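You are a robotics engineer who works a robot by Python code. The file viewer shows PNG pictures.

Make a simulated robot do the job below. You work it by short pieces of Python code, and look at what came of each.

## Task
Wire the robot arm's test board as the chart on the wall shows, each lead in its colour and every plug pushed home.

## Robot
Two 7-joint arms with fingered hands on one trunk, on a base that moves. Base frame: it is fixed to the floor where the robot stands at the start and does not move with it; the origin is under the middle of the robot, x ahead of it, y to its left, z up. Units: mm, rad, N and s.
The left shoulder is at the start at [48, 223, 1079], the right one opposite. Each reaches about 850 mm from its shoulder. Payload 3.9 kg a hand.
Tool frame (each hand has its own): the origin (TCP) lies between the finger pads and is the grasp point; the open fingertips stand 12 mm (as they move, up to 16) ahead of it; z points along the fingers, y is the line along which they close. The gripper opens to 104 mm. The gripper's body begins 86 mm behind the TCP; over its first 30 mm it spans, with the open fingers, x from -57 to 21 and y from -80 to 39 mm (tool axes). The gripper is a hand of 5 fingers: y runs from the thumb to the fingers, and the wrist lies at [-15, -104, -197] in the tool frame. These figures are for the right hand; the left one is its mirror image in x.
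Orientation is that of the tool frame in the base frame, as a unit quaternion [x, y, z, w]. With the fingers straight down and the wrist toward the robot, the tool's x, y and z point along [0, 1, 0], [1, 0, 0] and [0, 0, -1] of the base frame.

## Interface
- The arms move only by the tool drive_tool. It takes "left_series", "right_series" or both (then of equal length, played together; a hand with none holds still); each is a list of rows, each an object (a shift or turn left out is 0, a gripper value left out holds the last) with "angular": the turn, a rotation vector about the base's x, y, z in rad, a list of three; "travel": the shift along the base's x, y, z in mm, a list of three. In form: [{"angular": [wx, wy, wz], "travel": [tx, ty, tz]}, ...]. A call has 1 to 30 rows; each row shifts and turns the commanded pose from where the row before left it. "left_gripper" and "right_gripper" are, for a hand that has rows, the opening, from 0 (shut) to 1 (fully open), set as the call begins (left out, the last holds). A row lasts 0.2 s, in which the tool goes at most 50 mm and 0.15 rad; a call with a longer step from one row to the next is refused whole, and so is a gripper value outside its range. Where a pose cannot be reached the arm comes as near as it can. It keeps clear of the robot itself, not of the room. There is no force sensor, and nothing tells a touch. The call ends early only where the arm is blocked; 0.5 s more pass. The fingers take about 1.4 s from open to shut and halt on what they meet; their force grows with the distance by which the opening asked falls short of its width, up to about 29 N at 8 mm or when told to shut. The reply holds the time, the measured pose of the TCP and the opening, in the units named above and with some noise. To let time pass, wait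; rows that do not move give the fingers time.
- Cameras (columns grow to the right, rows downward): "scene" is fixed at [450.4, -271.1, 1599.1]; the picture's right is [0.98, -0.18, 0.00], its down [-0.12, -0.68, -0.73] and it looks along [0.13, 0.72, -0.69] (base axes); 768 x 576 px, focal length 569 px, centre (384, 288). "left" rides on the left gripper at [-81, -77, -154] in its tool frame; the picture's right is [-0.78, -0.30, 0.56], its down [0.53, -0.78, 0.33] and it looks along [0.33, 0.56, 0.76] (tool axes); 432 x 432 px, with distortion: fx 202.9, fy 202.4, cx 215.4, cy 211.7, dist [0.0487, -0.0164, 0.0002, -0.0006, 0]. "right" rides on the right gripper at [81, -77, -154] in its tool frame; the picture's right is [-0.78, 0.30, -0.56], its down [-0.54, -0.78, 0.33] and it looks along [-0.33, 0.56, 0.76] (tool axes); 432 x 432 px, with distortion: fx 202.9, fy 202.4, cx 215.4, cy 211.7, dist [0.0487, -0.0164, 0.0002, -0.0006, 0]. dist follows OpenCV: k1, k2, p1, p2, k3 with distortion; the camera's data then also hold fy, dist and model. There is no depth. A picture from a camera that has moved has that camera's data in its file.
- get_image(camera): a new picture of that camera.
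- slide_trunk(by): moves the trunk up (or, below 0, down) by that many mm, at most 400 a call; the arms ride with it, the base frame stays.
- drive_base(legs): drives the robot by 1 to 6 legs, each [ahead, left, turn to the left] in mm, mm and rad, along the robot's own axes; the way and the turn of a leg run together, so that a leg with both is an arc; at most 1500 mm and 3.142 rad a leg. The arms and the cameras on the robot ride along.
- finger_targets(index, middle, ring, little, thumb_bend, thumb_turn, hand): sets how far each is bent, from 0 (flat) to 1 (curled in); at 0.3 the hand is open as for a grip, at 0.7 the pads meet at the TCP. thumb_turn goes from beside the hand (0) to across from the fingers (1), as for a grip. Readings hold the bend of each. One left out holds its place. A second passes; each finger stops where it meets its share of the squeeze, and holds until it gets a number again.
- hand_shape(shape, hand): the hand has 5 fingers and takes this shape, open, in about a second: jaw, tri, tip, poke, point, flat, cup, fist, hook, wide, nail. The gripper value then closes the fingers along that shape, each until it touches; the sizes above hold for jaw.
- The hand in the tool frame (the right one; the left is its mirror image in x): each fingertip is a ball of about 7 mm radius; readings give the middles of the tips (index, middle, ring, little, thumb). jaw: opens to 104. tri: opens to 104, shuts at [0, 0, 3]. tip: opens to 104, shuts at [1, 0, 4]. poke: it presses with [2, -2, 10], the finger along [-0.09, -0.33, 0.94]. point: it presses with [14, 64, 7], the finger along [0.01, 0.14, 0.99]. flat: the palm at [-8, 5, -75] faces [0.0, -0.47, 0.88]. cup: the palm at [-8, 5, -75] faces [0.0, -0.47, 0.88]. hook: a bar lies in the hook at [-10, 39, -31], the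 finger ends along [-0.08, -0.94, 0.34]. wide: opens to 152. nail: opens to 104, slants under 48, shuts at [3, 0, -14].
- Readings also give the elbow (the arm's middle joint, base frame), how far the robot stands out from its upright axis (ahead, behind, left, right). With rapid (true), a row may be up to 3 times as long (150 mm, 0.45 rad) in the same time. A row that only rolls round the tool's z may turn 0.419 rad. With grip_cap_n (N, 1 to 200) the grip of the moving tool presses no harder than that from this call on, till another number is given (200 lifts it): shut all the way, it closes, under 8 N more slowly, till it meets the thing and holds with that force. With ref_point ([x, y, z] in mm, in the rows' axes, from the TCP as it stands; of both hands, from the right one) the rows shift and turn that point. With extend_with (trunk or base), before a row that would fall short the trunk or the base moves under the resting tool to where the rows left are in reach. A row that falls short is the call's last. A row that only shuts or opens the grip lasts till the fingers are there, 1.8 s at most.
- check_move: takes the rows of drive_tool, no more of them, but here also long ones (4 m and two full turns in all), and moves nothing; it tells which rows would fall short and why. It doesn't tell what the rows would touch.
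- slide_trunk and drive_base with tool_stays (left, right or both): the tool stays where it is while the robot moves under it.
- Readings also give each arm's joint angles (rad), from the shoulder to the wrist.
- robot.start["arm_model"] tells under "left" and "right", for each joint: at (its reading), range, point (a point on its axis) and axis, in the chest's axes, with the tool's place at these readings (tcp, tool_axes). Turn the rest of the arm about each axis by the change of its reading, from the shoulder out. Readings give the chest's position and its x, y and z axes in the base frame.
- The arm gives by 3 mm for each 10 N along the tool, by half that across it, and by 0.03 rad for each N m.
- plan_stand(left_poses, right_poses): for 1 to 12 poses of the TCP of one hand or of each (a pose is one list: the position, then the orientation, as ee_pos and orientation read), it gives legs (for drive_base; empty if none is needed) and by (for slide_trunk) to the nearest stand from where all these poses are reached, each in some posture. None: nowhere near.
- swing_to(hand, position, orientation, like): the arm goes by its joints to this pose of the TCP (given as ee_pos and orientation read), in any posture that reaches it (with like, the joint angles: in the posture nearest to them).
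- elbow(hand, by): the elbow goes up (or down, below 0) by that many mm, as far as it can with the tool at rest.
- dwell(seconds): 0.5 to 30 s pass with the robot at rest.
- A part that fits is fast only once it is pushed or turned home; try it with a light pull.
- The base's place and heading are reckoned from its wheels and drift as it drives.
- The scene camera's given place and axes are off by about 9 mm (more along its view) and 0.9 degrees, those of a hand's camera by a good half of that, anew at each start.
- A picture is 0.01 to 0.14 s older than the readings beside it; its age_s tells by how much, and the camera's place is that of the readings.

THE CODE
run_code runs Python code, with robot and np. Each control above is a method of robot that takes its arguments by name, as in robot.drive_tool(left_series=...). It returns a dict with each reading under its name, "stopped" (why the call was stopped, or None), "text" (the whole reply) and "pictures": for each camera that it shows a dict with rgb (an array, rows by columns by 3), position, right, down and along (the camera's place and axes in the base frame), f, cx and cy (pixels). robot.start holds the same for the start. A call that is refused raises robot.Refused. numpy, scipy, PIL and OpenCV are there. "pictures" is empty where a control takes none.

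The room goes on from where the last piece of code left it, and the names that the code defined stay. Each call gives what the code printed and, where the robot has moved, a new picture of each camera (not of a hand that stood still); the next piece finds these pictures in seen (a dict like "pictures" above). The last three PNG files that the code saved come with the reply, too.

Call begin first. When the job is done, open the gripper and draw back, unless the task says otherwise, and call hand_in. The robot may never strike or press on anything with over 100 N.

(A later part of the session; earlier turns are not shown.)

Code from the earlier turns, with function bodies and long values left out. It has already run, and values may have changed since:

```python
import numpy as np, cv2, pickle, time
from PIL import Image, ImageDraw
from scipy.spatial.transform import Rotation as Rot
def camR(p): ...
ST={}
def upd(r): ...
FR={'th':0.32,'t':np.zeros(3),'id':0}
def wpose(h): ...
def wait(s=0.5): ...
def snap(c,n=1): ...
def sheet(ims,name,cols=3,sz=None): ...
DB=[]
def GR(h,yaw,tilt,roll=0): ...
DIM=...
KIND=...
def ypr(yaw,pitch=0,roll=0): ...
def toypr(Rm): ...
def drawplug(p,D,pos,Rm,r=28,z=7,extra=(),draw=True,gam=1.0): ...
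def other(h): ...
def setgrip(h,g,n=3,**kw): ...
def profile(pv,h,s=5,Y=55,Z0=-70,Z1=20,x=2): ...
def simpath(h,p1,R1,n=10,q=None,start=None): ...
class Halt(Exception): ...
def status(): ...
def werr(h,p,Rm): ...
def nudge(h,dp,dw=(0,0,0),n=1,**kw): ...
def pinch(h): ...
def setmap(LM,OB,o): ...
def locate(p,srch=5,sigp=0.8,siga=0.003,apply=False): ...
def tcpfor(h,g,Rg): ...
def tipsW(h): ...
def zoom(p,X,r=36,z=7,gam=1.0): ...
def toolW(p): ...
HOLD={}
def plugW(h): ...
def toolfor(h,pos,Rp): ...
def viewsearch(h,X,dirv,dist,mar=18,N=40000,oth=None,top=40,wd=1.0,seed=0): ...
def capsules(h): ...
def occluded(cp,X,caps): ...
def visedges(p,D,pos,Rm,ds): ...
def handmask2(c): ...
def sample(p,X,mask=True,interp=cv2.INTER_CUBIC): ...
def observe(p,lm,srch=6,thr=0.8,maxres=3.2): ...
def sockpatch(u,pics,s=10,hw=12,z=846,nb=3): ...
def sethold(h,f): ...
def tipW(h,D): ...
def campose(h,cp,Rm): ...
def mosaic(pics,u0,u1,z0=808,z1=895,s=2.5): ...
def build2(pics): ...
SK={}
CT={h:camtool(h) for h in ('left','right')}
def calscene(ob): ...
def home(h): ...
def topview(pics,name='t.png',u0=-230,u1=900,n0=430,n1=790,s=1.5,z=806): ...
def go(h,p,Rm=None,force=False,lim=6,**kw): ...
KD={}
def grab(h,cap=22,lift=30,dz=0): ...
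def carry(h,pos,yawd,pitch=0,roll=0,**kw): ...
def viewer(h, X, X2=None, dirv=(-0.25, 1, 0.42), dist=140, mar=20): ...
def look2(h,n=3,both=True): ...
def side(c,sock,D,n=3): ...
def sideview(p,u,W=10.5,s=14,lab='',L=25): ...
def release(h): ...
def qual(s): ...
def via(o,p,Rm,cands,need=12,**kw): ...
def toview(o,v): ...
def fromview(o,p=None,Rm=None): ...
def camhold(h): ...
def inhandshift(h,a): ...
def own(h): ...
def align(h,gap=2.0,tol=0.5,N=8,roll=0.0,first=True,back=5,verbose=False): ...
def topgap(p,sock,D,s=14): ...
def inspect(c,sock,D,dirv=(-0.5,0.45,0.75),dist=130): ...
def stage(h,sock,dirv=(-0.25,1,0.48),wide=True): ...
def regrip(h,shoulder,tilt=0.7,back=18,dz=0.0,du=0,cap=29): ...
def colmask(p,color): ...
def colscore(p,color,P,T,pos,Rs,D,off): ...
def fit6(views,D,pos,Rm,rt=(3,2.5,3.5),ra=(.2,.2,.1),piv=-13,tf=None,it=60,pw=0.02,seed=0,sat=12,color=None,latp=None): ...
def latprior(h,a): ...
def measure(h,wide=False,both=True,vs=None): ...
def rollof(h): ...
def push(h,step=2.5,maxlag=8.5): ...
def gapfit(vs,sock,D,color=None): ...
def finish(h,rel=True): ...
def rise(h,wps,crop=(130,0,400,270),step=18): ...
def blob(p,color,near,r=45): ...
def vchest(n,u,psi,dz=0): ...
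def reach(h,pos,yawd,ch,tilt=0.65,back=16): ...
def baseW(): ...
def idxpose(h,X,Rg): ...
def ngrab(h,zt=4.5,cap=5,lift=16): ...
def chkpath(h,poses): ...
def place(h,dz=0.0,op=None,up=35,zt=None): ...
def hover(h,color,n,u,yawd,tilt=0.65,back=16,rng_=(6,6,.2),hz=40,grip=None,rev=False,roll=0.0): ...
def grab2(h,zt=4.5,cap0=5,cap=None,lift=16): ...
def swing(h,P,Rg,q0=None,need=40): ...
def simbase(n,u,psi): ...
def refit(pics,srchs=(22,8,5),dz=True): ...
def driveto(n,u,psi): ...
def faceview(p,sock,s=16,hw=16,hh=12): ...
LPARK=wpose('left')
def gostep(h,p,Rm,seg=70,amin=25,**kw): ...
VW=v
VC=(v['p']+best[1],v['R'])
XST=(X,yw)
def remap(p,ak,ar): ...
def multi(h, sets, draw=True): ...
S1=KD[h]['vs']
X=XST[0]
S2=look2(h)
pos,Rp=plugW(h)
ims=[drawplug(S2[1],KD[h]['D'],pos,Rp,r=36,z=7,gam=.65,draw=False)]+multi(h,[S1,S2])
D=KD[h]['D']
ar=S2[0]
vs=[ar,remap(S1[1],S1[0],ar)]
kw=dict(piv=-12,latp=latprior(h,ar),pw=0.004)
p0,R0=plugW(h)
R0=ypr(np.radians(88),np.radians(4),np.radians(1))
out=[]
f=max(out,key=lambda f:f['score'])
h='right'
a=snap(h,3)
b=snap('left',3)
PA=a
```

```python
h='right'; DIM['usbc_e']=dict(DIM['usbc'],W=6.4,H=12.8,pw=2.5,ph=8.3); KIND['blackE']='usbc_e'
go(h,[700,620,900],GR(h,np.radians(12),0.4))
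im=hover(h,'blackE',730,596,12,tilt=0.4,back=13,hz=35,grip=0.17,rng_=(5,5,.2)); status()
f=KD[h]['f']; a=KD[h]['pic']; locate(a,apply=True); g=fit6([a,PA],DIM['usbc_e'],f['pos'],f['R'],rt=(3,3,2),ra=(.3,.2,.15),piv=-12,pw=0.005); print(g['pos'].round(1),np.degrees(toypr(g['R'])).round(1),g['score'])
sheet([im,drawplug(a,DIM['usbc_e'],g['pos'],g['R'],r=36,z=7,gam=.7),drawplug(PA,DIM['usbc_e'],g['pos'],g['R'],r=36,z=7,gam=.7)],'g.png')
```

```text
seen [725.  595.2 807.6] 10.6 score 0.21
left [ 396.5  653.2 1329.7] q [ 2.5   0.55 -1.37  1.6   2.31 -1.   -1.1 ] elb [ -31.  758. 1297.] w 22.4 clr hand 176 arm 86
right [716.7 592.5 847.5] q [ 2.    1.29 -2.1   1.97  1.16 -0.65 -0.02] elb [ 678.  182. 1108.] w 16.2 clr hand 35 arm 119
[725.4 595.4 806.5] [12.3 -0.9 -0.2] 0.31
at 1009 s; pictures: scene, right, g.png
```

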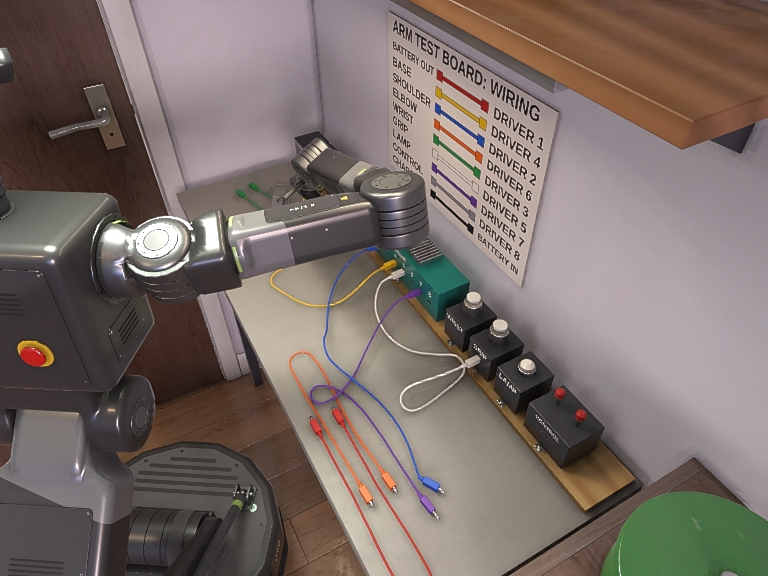

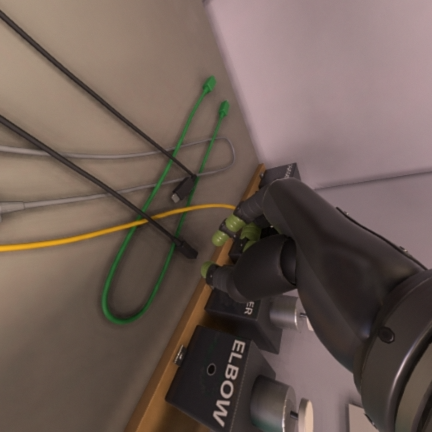

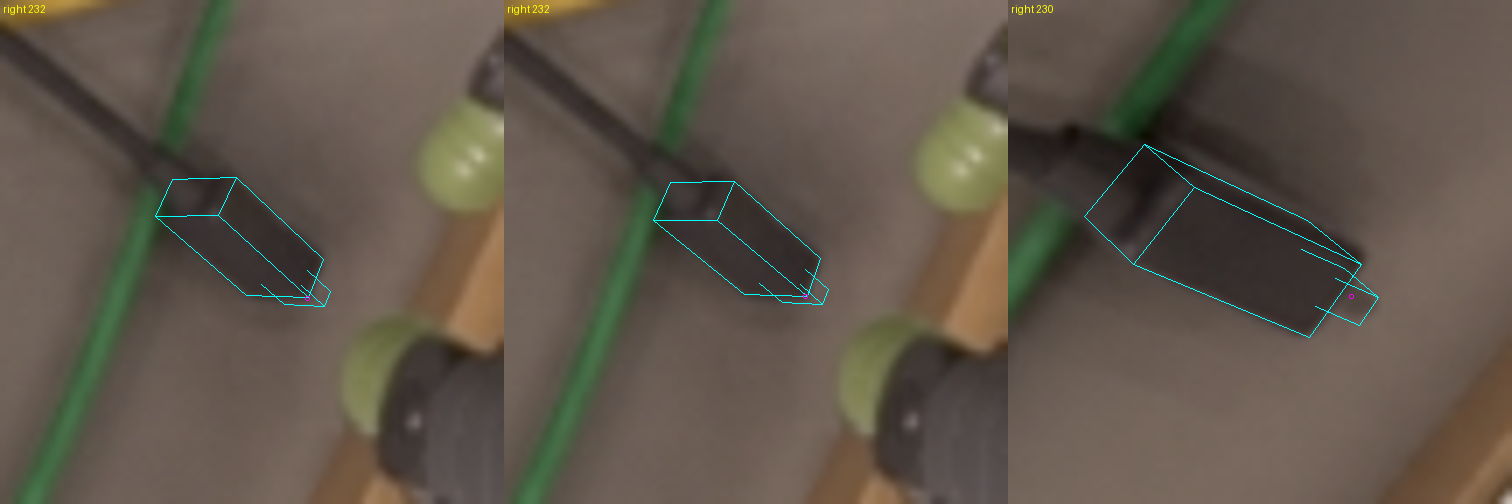

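```python
h='right'
ims=grab2(h,zt=7.5,cap0=6,cap=10,lift=18)
Rp=ypr(0,0.35)@Rot.from_rotvec([-0.62,0,0]).as_matrix(); print(Rp.round(2))
T=toolfor(h,[745,565,830],Rp); print(simpath(h,*T),chkpath(h,[T]))
go(h,*T,step=10,astep=0.08); T=toolfor(h,[755,565,823],Rp); print(simpath(h,*T)); go(h,*T,step=5,lim=0); wait(0.6)
a=snap(h,3); a['caps']=capsules(h); print(locate(a,apply=True)); f=fit6([a],KD[h]['D'],*plugW(h),rt=(3,2,3),ra=(.2,.2,.15),piv=-13,latp=latprior(h,a),pw=0.01); print(f['pos'].round(1),np.degrees(toypr(f['R'])).round(1),f['score'],plugW(h)[0].round(1),tipsW(h).round(1))
ims.append(drawplug(a,KD[h]['D'],f['pos'],f['R'],r=36,z=7,gam=.7,extra=[[758,u,814] for u in (545,555,565,575,585)])); sheet(ims,'g.png'); status()
```

```text
z [[810.4, 811.4], [808.9, 809.9]] tips [[707.4, 610.8, 808.9], [713.7, 578.3, 809.9]] want [712.2 592.8 807.6]
closed 1.8 [[708.9, 603.9, 808.3], [713.3, 584.2, 810.2]]
lifted 1.8 [0.8, 9.7, 3.8] [-0.6, -10.4, 2.3]
[[ 0.94  0.2  -0.28]
 [ 0.    0.81  0.58]
 [ 0.34 -0.55  0.76]]
{'hand': 7, 'tips': 17, 'arm': 113, 'pair': 316, 'err': 0.0, 'q': array([ 1.989,  0.81 , -2.213,  1.854,  1.001, -1.376,  0.35 ])} every row is in reach
{'hand': 0, 'tips': 9, 'arm': 119, 'pair': 318, 'err': 0.0, 'q': array([ 1.926,  0.835, -2.164,  1.827,  0.961, -1.376,  0.321])}
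{'n': 14, 'e0': 1.02, 'e1': 0.11, 'dp': array([-0.623, -2.264,  0.071]), 'dw': array([-1.136, -1.299,  2.285])}
[755.8 562.9 818.1] [ -5.1  10.1 -42.5] 0.333 [756.3 565.5 822.1] [[744.7 574.1 812.3]
 [739.7 559.4 823.1]]
left [ 396.1  653.5 1329.7] q [ 2.5   0.55 -1.37  1.6   2.31 -1.   -1.1 ] elb [ -33.  757. 1298.] w 22.4 clr hand 175 arm 84
right [741.  568.4 820.2] q [ 1.92  0.84 -2.16  1.83  0.95 -1.37  0.31] elb [ 682.  326. 1129.] w 4.0 clr hand 1 arm 118
at 1020 s; pictures: scene, right, g.png
```

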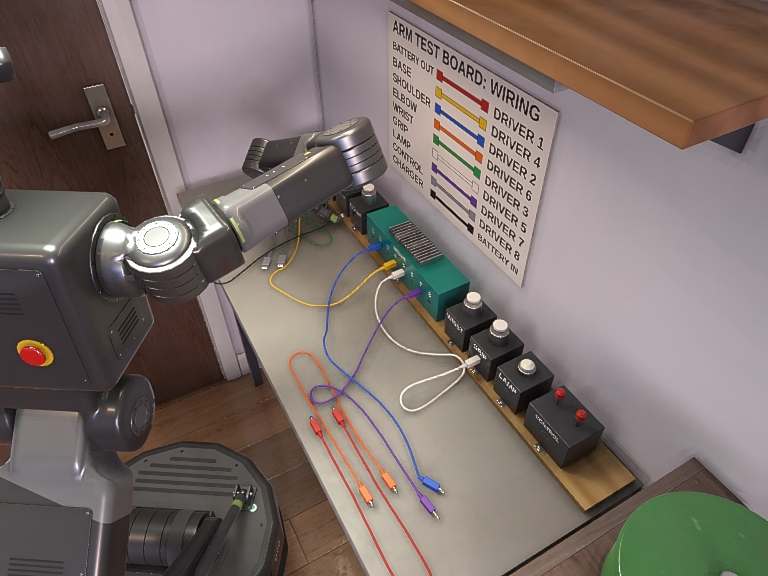

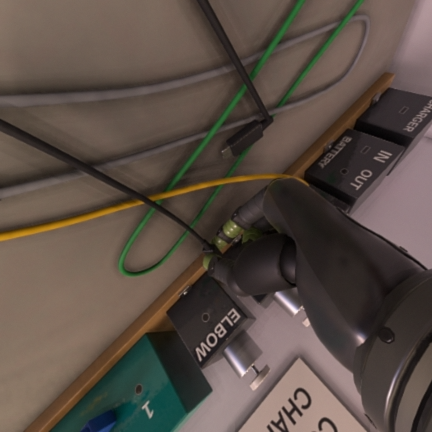

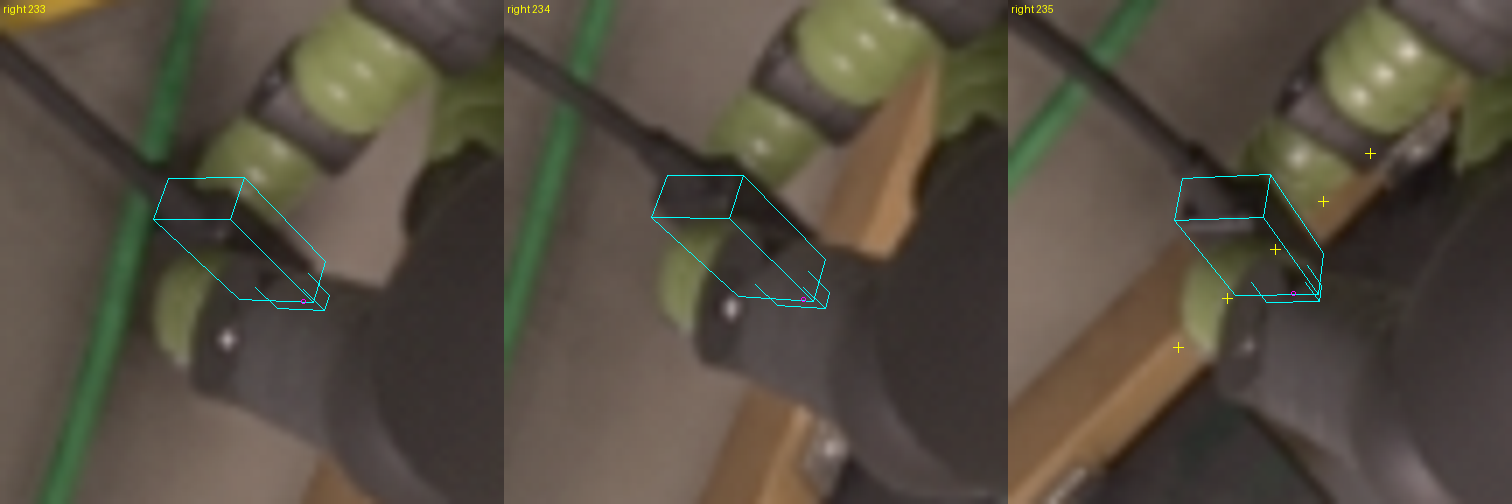

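```python
h='right'
nudge(h,[1.5,0,-2.5],n=2); print(tipsW(h).round(1)); setgrip(h,0.2,8); a=snap(h,1); ims=[zoom(a,[750,565,812],gam=.7)]
nudge(h,[-8,6,22],n=4); Rg=GR(h,0,0.6,0.03); go(h,tcpfor(h,[735,567,850],Rg),Rg,step=10,lim=0); wait(0.6)
a=snap(h,3); a['caps']=capsules(h); print(locate(a,apply=True)); D=DIM['usbc']
f=fit6([a],D,[756,567,813],ypr(0,0.3),rt=(6,8,3),ra=(.3,.2,.3),piv=0,pw=0.005); print(f['pos'].round(1),np.degrees(toypr(f['R'])).round(1),f['score'])
ims+=[drawplug(a,D,f['pos'],f['R'],r=36,z=7,gam=.7,draw=False),drawplug(a,D,f['pos'],f['R'],r=36,z=7,gam=.7)]; sheet(ims,'g.png'); status()
```

```text
[[745.8 573.8 811. ]
 [740.8 559.1 821.8]]
{'n': 2, 'e0': 1.63, 'e1': 0.04, 'dp': array([-0.201, -0.634, -0.464]), 'dw': array([-1.246,  1.614, -1.573])}
[758.9 568.3 815.2] [ 3.7 17.   5.7] 0.336
left [ 395.9  653.7 1330.1] q [ 2.51  0.54 -1.35  1.58  2.31 -1.02 -1.09] elb [ -31.  754. 1292.] w 22.4 clr hand 177 arm 86
right [734.5 566.5 853.1] q [ 1.95  1.36 -2.04  2.14  0.67 -0.87  0.4 ] elb [ 672.  166. 1090.] w 21.4 clr hand 27 arm 124
at 1027 s; pictures: scene, right, g.png
```

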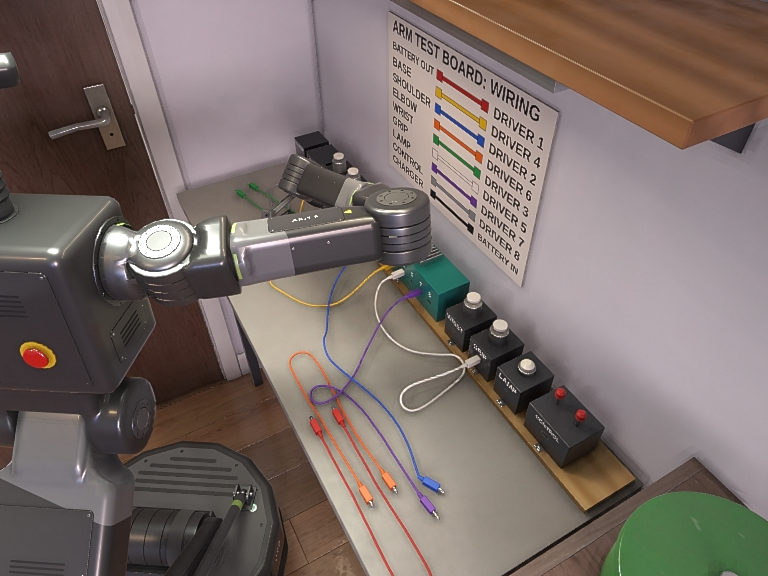

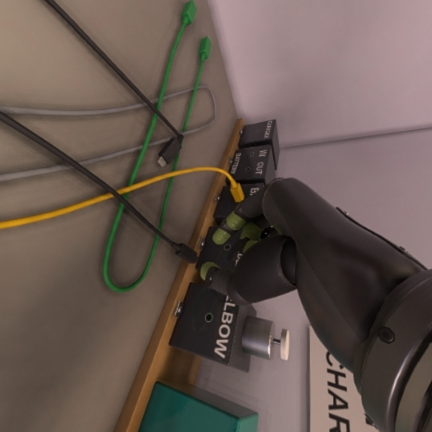

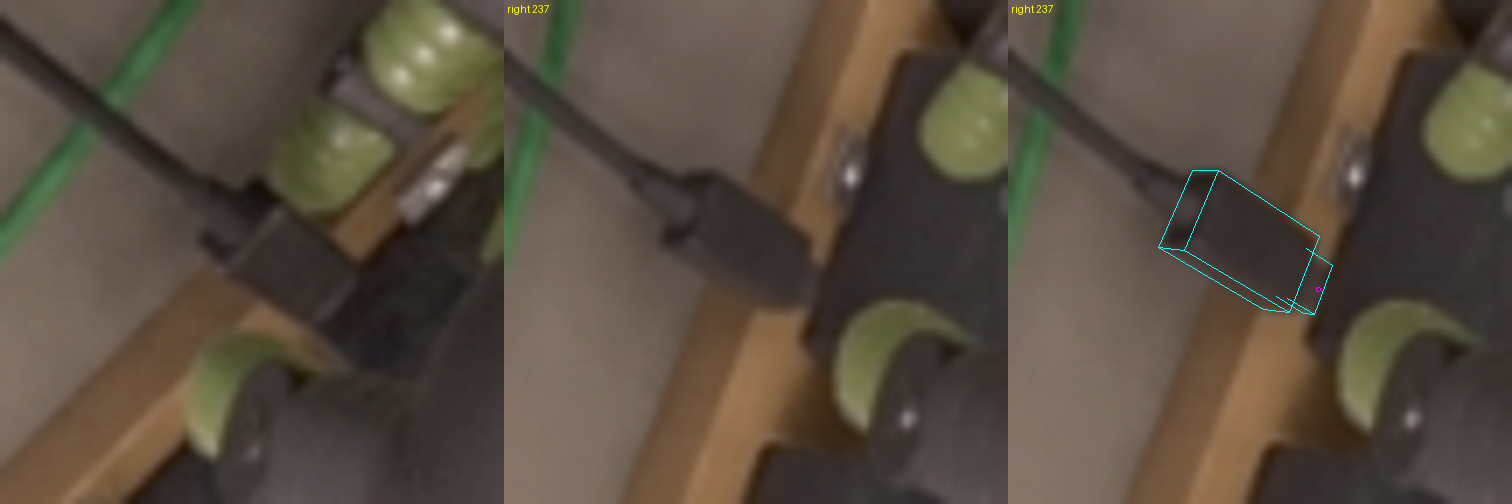

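```python
src='''
def grabat(h,f,back=15,rel=0.45,roll=0.06,dz=0.0,cap=20,lift=10,color='black',off=np.zeros(3),op=None):
    # f: full pose of the plug; off: W(seen) - W(arm)
    D=f['D']; Rg=f['R']@GR(h,0,rel,roll if h=='right' else -roll); g=f['pos']+f['R']@[-back,0,dz]-off; up=f['R'][:,2]
    setgrip(h,op or (D['W']+9)/104,3)
    go(h,tcpfor(h,g+up*22,Rg),Rg,step=10,lim=0); go(h,tcpfor(h,g+up*7,Rg),Rg,step=6,lim=-3); t=tipsW(h).mean(0); e=g-t
    nudge(h,[e[0]*.8,e[1]*.8,e[2]],n=3); t=tipsW(h).mean(0); e=g-t
    if abs(e[2])>0.7: nudge(h,[0,0,e[2]*0.7]); 
    print('tips',tipsW(h).round(1).tolist(),'want',g.round(1))
    setgrip(h,0.0,9,grip_cap_n=5); p,Rm=wpose(h); t=tipsW(h).mean(0); print('closed',ST[h+'_width'],tipsW(h).round(1).tolist(),'in plug',(f['R'].T@(t+off-f['pos'])).round(1))
    pos=f['pos']-off; lat=f['R'][:,1]*((t-pos)@f['R'][:,1]); HOLD[h]=[Rm.T@(pos+lat-p),Rm.T@f['R']]
    KD[h]=dict(D=D,f=f,tilt=rel,back=back,color=color); a=snap(h,2); ims=[drawplug(a,D,*plugW(h),r=30,z=7,gam=.7)]
    setgrip(h,0.0,3,grip_cap_n=cap); nudge(h,up*lift+[-3,0,0],n=3); wait(0.5); a=snap(h,2); print('lifted',ST[h+'_width'],ST[h+'_fingertips'][0],ST[h+'_fingertips'][4])
    KD[h]['vs']=[a]; camhold(h)
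    return ims+[drawplug(a,D,*plugW(h),r=30,z=7,gam=.7)]
'''
open('h27.py','w').write(src); exec(src)
h='right'; a1=a; Rg=GR(h,np.radians(-18),0.6,0.03); go(h,tcpfor(h,[712,610,850],Rg),Rg,step=10); wait(0.6); a2=snap(h,3); a2['caps']=capsules(h); l=locate(a2,apply=True); print(l)
f=fit6([a1,a2],D,f['pos'],f['R'],rt=(3,3,2),ra=(.2,.15,.15),piv=-10,pw=0.005); print(f['pos'].round(1),np.degrees(toypr(f['R'])).round(1),f['score'])
sheet([drawplug(p,D,f['pos'],f['R'],r=36,z=7,gam=.7) for p in (a1,a2)],'g.png'); FB=f
```

```text
{'n': 14, 'e0': 0.57, 'e1': 0.1, 'dp': array([-1.199, -1.767, -0.025]), 'dw': array([ 0.883, -0.777,  2.796])}
[757.3 567.1 816.3] [ 2.9 15.7 -0.7] 0.351
at 1030 s; pictures: scene, right, g.png
```

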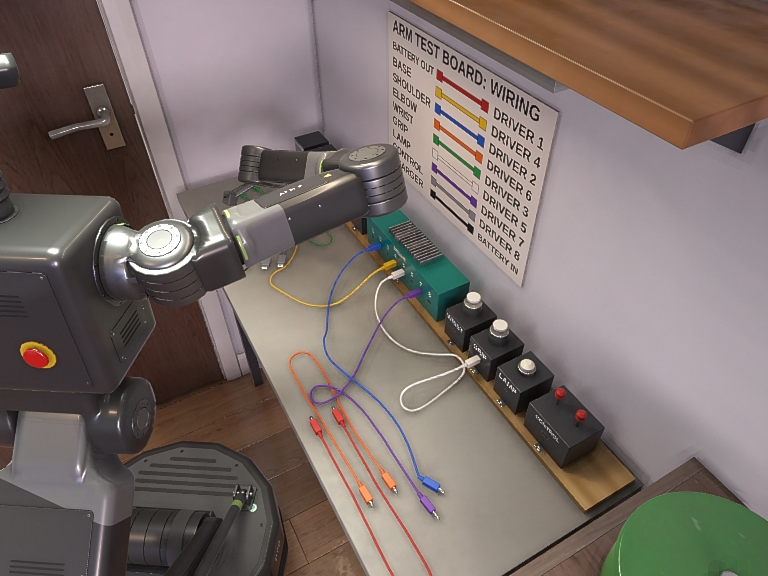

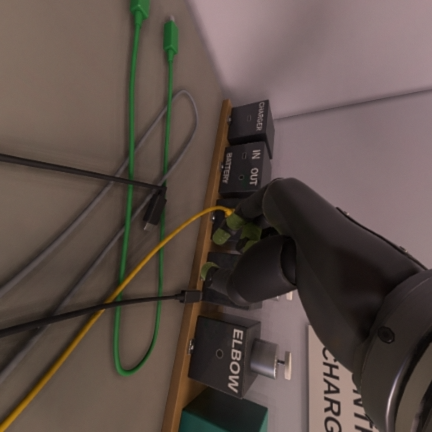

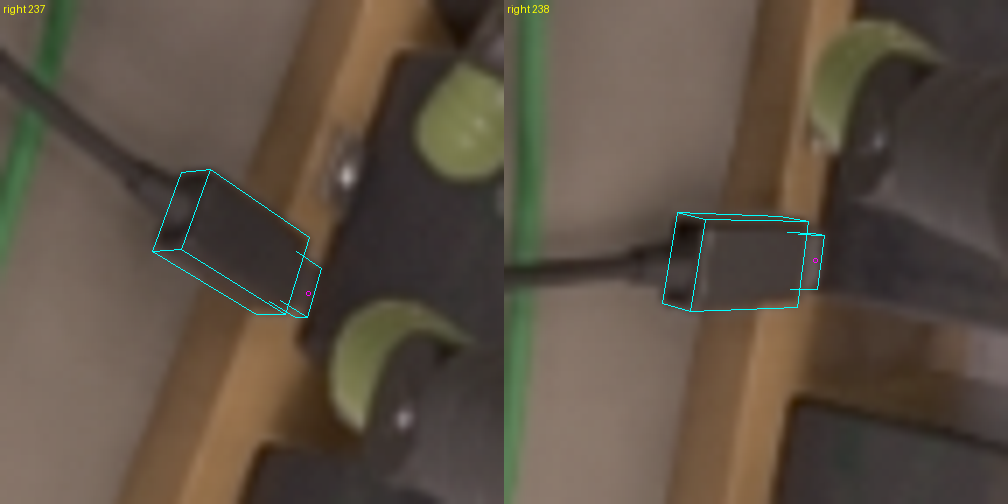

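```python
FR['t']=FR['t']+[-0.5,-1.2,0]
h='right'; Rg=GR(h,0,0.7,0.03); go(h,tcpfor(h,[730,568,848],Rg),Rg,step=10)
ims=grabat(h,FB,back=15,rel=0.48,dz=-0.7,cap=20,lift=8,off=np.array([-0.3,-0.4,0]))
for i in range(2):
    wait(10); a=snap(h,2); print(inhandshift(h,a),ST[h+'_width'],ST[h+'_fingertips'][0],ST[h+'_fingertips'][4]); ims.append(drawplug(a,D,*plugW(h),r=30,z=7,gam=.7))
sheet(ims,'g.png',4); status()
```

```text
tips [[742.9, 586.3, 811.7], [744.3, 549.1, 810.7]] want [743.3 566.7 811.5]
closed 8.9 [[741.8, 578.1, 811.4], [744.4, 555.0, 810.3]] in plug [-15.4  -0.2  -1.3]
lifted 7.7 [2.5, 10.5, 4.4] [-0.2, -13.1, 1.9]
[-0.38  0.57  0.89] 7.3 [0.2, 9.2, 4.0] [0.9, -13.2, 3.5]
[-0.1   0.78  0.94] 7.3 [0.2, 9.2, 4.0] [0.1, -11.3, 2.2]
left [ 396.6  653.  1330.8] q [ 2.51  0.54 -1.35  1.58  2.31 -1.02 -1.09] elb [ -31.  754. 1292.] w 22.4 clr hand 178 arm 88
right [736.2 566.9 822.1] q [ 1.85  1.33 -2.12  2.16  0.26 -0.86  0.58] elb [ 679.  174. 1082.] w 7.3 clr hand 21 arm 123
at 1061 s; pictures: scene, right, g.png
```

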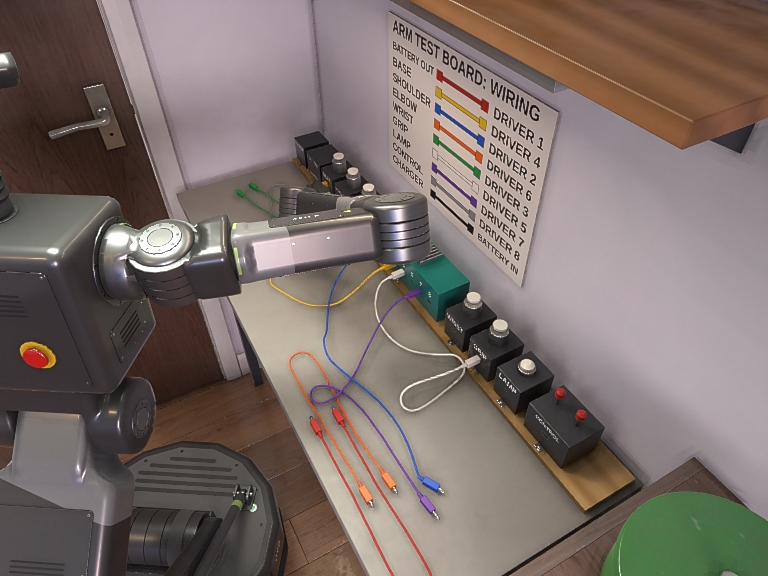

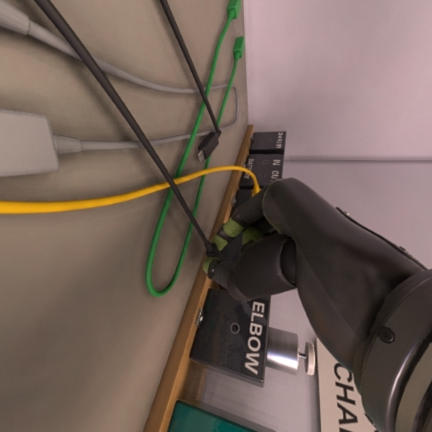

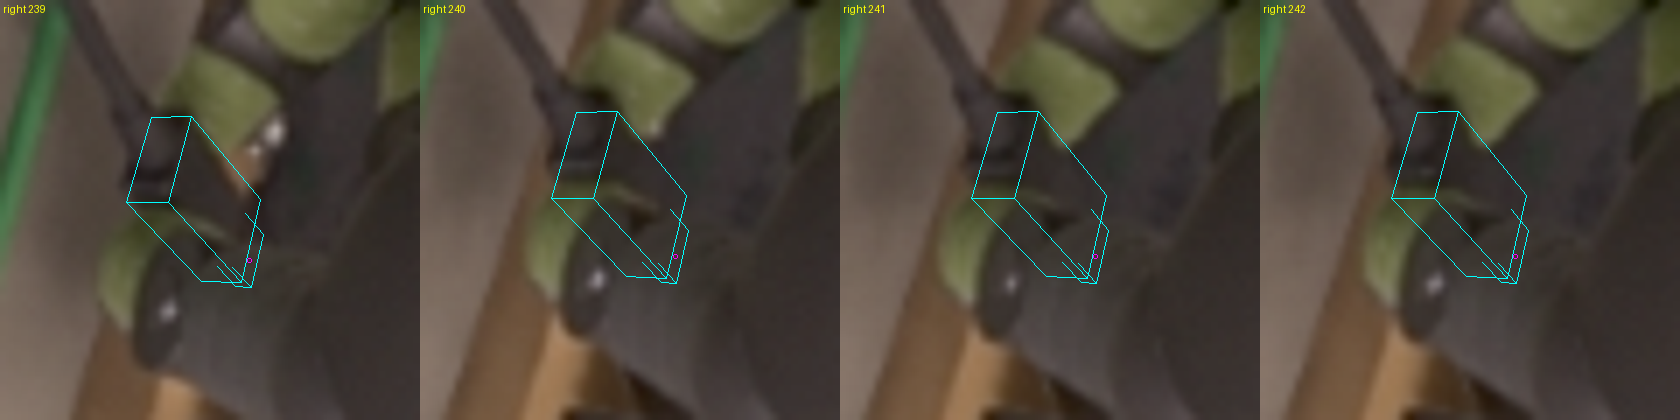

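```python
h='right'; X,yw=XST
setgrip(h,0.0,2,grip_cap_n=27); carry(h,[725,572,850],3,0.15,step=8); carry(h,[690,590,900],25,step=12); carry(h,X,yw,step=12); print(ST[h+'_width'])
gostep('left',*VC); gostep('left',VW['p'],VW['R'],step=20); status()
ims=measure(h,wide=True); ims+=measure(h,vs=KD[h]['vs']); camhold(h); sheet(ims[2:]+[drawplug(p,D,*plugW(h),r=40,z=7,gam=.65,draw=False) for p in KD[h]['vs']],'g.png',2)
```

```text
6.9
left clear [81, 89, 86, 53]
left clear [99, 88, 63, 59]
left [694.3 713.9 952.3] q [ 1.68 -0.19 -1.48  0.73  2.14 -0.79 -1.78] elb [ 229.  728. 1085.] w 22.4 clr hand 86 arm 59
right [598.3 607.6 960.8] q [ 2.18  1.29 -1.93  2.09  1.93 -0.79 -0.95] elb [ 676.  176. 1128.] w 6.9 clr hand 146 arm 123
right loc (5, 0.23, 0.06); left loc (39, 0.81, 0.07); tip [611.3 624.9 955.2] ypr [50.  -6.5 -2. ] score 0.439 moved [-2.8  0.2 -3.3] tilt 0.25 pinch in plug [-15.4  -0.6   0.9]
tip [611.3 624.9 955.3] ypr [50.  -6.3 -2.1] score 0.439 moved [-0. -0.  0.] tilt 0.25 pinch in plug [-15.4  -0.6   1. ]
at 1077 s; pictures: scene, right, left, g.png
```

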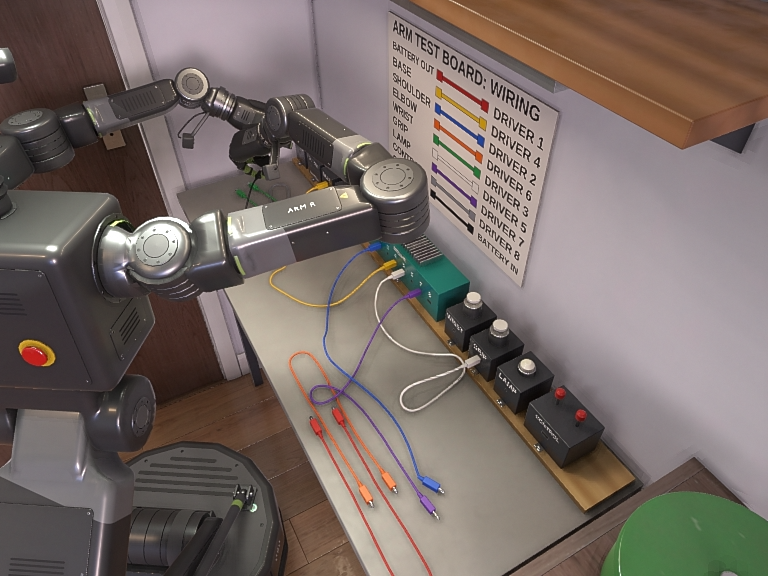

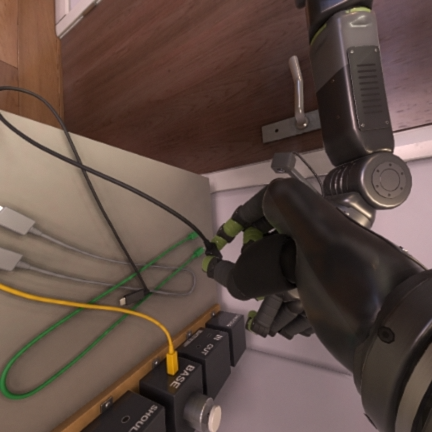

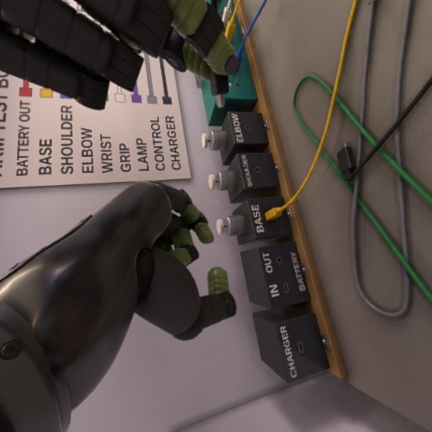

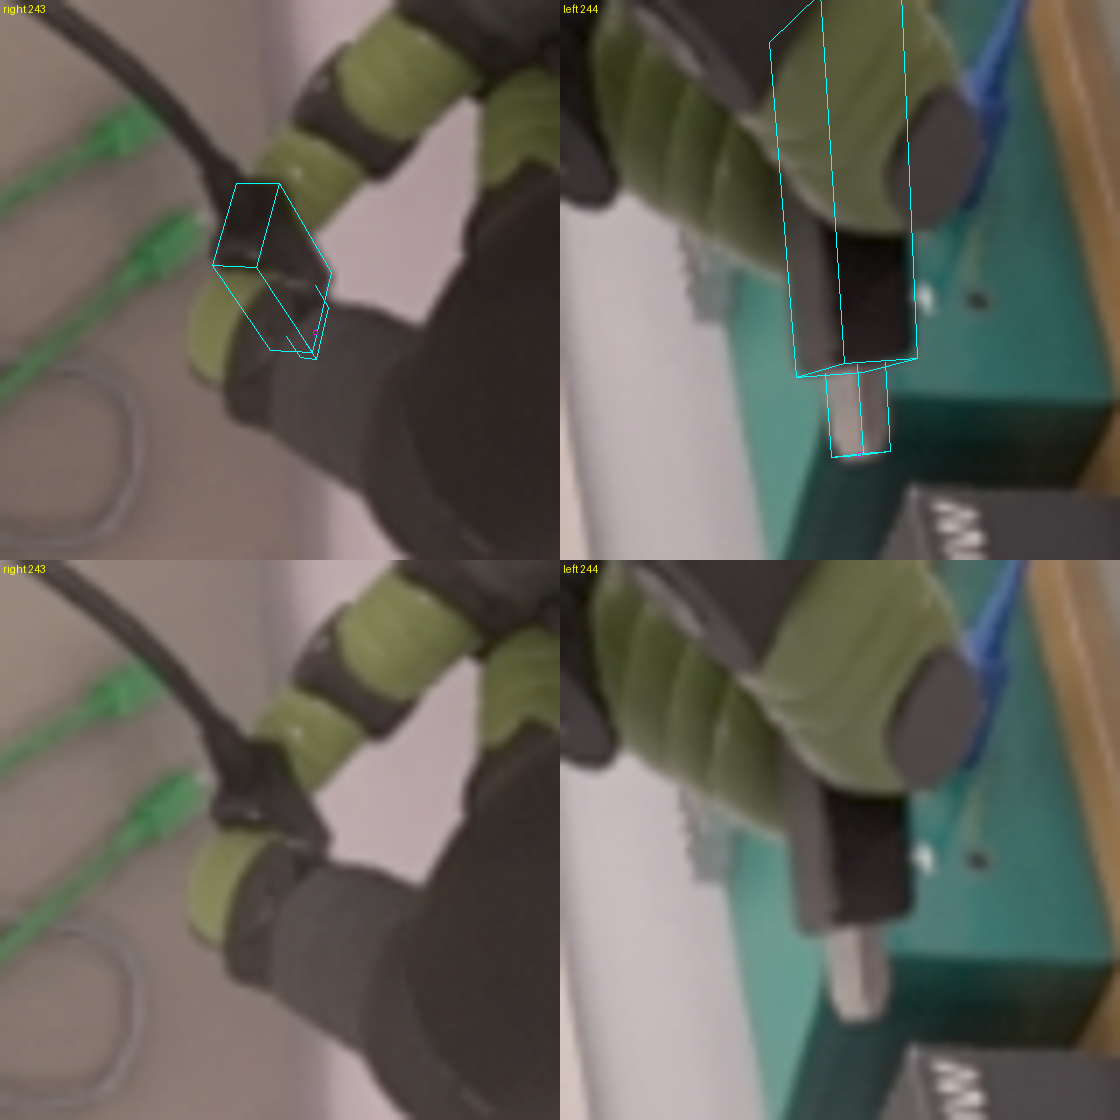

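```python
h='right'; D=KD[h]['D']
gostep('left',*VC); gostep('left',*LPARK); print(ST[h+'_width'])
KD[h]['sock']='charger'; S_=SK['charger']
carry(h,[690,740,910],15,step=14); carry(h,S_-[45,10,-15],0,step=12); carry(h,S_-[D['P']+12,0,0],0,step=8)
ims=own(h); align(h,gap=3,tol=0.8,N=3); ims+=own(h); sheet(ims,'g.png'); status()
```

```text
left clear [64, 87, 99, 56]
left clear [89, 82, 80, 80]
0.0
right loc (7, 2.87, 0.08); tip [760.  831.  845.8] ypr [-0.3  0.  -0.2] moved [ 1.2 -2.1 -1.1] in-hand px [1.48 1.92 0.16]
align [[0.4, -0.1, -1.9], [0.1, -0.8, -0.7], [-0.8, -0.9, 1.1], [-0.7, 0.2, 0.5]] [0.3 0.3 0. ]
right loc (7, 0.77, 0.1); tip [766.6 833.3 846.5] ypr [0.2 0.3 0.2] moved [-0.9  0.1 -0.4] in-hand px [1.59 1.77 0.15]
left [ 396.   655.9 1329.2] q [ 2.48  0.53 -1.3   1.57  2.28 -1.05 -1.08] elb [ -26.  763. 1286.] w 22.4 clr hand 171 arm 78
right [744.2 834.  850.9] q [ 1.78  0.57 -1.92  1.26  0.88 -0.68  0.36] elb [ 653.  414. 1092.] w 0.0 clr hand 24 arm 127
at 1103 s; pictures: scene, right, left, g.png
```

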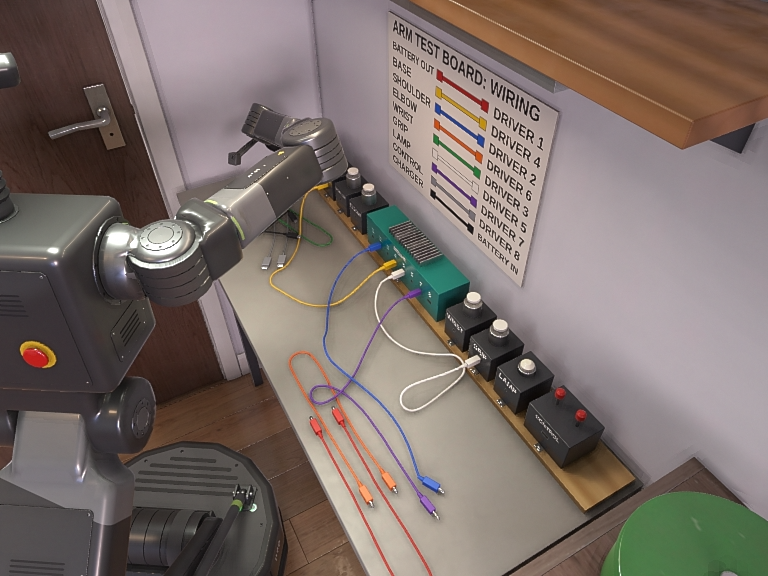

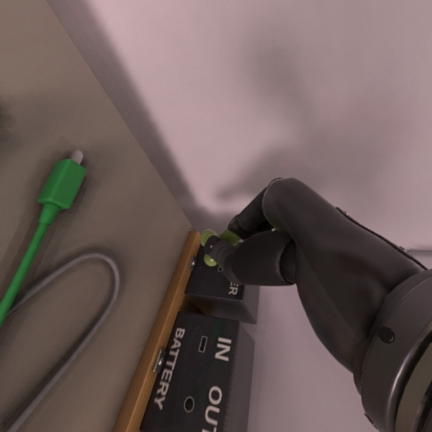

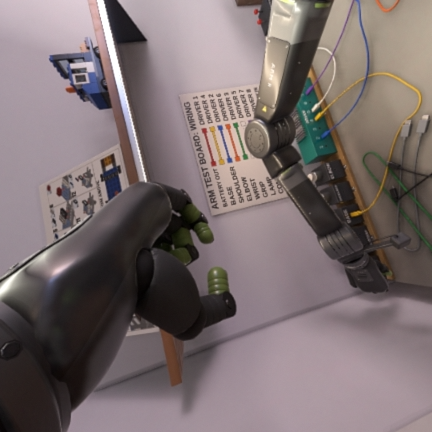

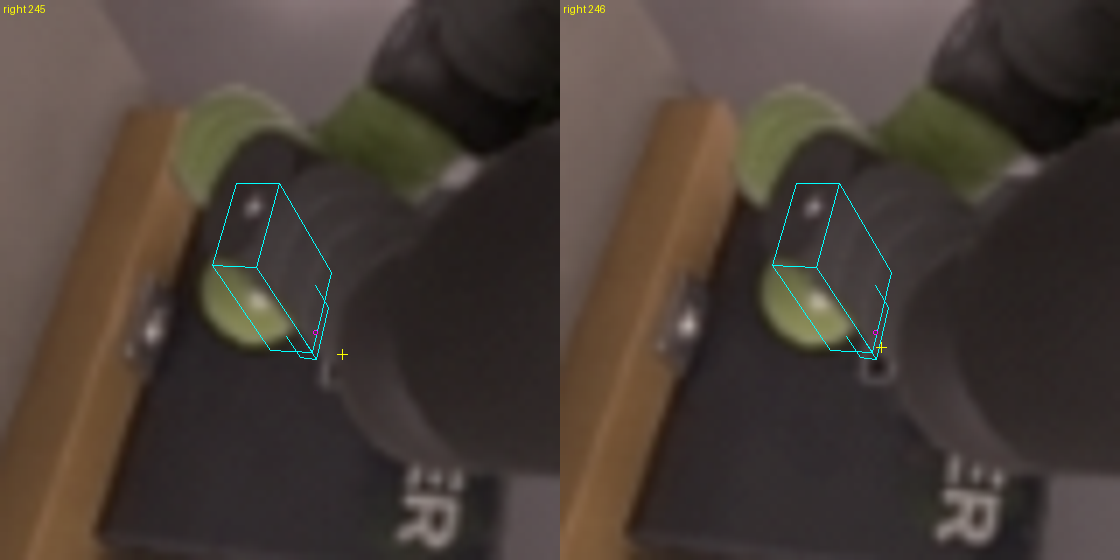

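```python
def crop(p,box=(190,220,246,290),z=6,gam=.55):
    im=Image.fromarray((255*(p['rgb']/255.)**gam).astype(np.uint8)).crop(box).resize(((box[2]-box[0])*z,(box[3]-box[1])*z),Image.BICUBIC); d=ImageDraw.Draw(im)
    for x in range(0,im.width,10*z):
        for y in range(0,im.height,10*z): d.ellipse([x-1,y-1,x+1,y+1],fill=(255,255,0))
    d.text((3,3),str(p['id']),fill=(255,255,0)); return im
sheet([crop(DB[i]) for i in (239,240,241,242,243,219,221,223,226,228)],'g.png',5)
h='right'; setgrip(h,0.22,5,grip_cap_n=15); go(h,[715,800,890],step=15); go(h,[670,700,930],GR(h,np.radians(25),0.4)); wait(0.6); a=snap(h,3); print(locate(a,apply=True)); PA=a
topview([a],u0=480,u1=860,n0=430,n1=780,s=3); status()
```

```text
{'n': 5, 'e0': 0.65, 'e1': 0.03, 'dp': array([-0.113, -0.267,  0.452]), 'dw': array([-2.128, -1.428,  0.642])}
left [ 396.   654.8 1328.6] q [ 2.46  0.54 -1.31  1.58  2.27 -1.04 -1.09] elb [ -23.  762. 1288.] w 22.4 clr hand 173 arm 79
right [669.3 699.1 929.9] q [ 2.02  0.99 -1.89  1.76  1.55 -0.77 -0.33] elb [ 686.  276. 1138.] w 22.7 clr hand 107 arm 115
at 1108 s; pictures: scene, right, g.png, t.png
```

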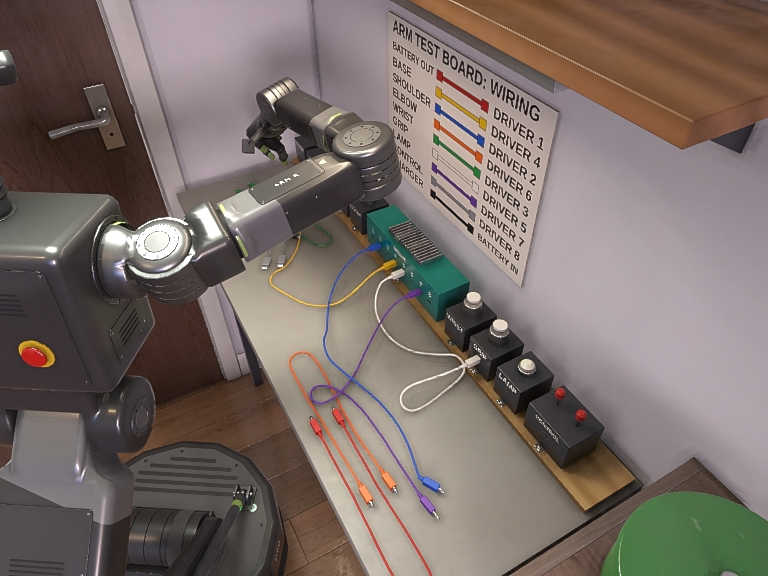

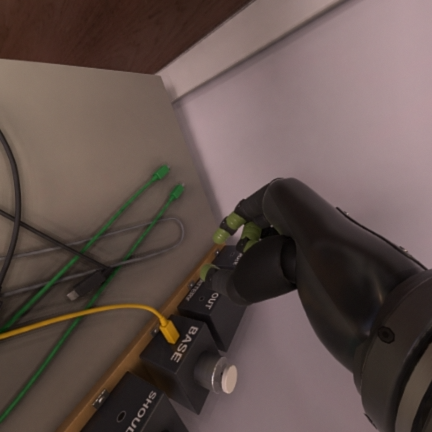

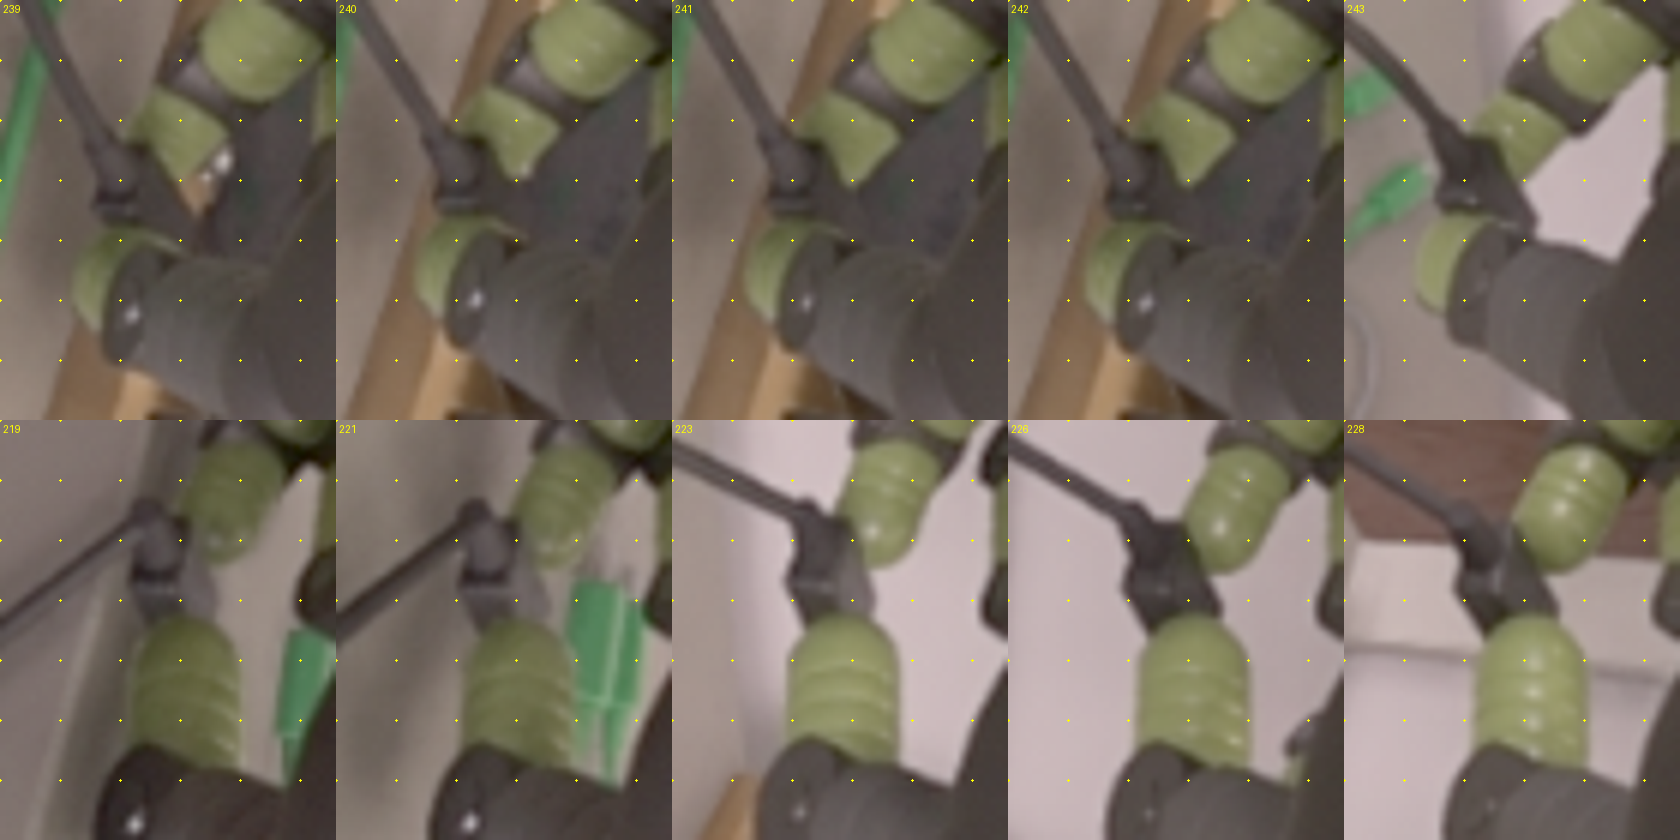

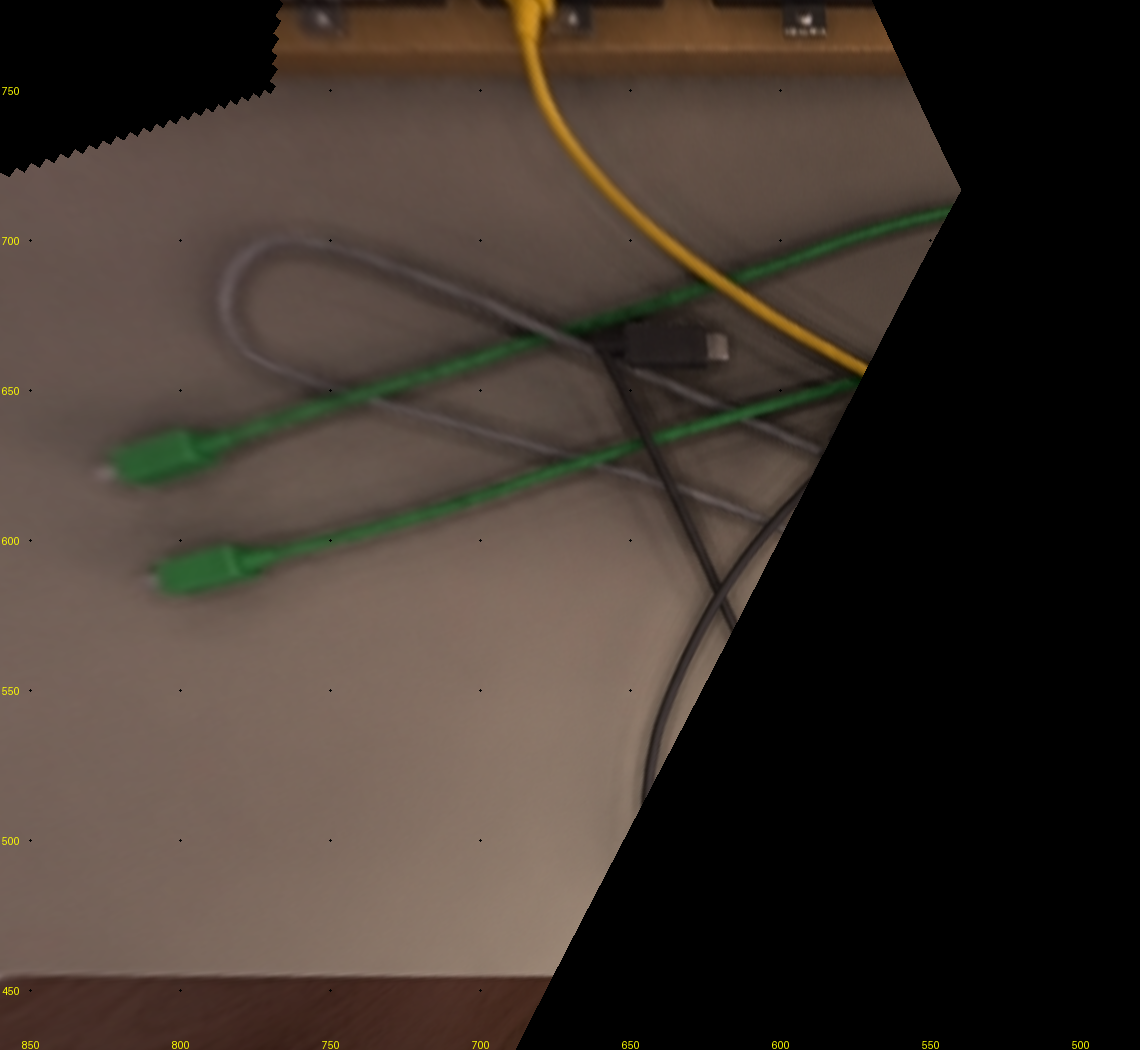

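```python
h='right'; D=DIM['usbc']
a=DB[243]; c,Rc=KD[h]['ch']; pos=a['position']+camR(a).T@c; Rp=camR(a).T@Rc; tip0=pos+Rp@[6.5,0,0]
Rt=camR(a).T@CT[h][0]; pt=a['position']-Rt@CT[h][1]; t=np.array(a['tips']); lp=(pt+Rt@((t[0]+t[4])/2),Rt[:,1])
for seed,dp in enumerate(([0,0,0],[1.5,0,1.5],[-1.5,1,-1])):
    f=fit6([a],D,pos+Rp@dp,Rp@ypr(0.04*(seed-1),0.08*(seed-1)),rt=(3,2.5,3),ra=(.15,.2,.12),piv=-15,latp=lp,pw=0.004,seed=seed); print((Rp.T@(f['pos']+f['R']@[6.5,0,0]-tip0)).round(1),np.degrees(toypr(Rp.T@f['R'])).round(1),f['score'])
go(h,[650,590,930],GR(h,np.radians(25),0.4)); wait(0.6); a=snap(h,3); print(locate(a,apply=True)); PA=a; b=snap('left',3); locate(b,apply=True)
topview([a,b],u0=420,u1=760,n0=430,n1=780,s=2.6); status()
```

```text
[-2.8  2.1  0.8] [ 6.8 -0.2 -7.6] 0.435
[-2.   1.4  0.7] [ 5.2  0.3 -9.2] 0.443
[-3.7  3.9  0.9] [11.2  0.2 -9.3] 0.416
{'n': 6, 'e0': 0.45, 'e1': 0.02, 'dp': array([0.221, 0.042, 0.157]), 'dw': array([-0.651, -1.282,  0.969])}
left [ 396.8  655.6 1329.1] q [ 2.46  0.54 -1.31  1.58  2.27 -1.04 -1.09] elb [ -23.  762. 1288.] w 22.4 clr hand 172 arm 80
right [649.4 589.4 927.1] q [ 2.07  1.33 -1.86  2.12  1.46 -0.86 -0.29] elb [ 674.  167. 1110.] w 22.7 clr hand 126 arm 125
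at 1110 s; pictures: scene, right, t.png
```

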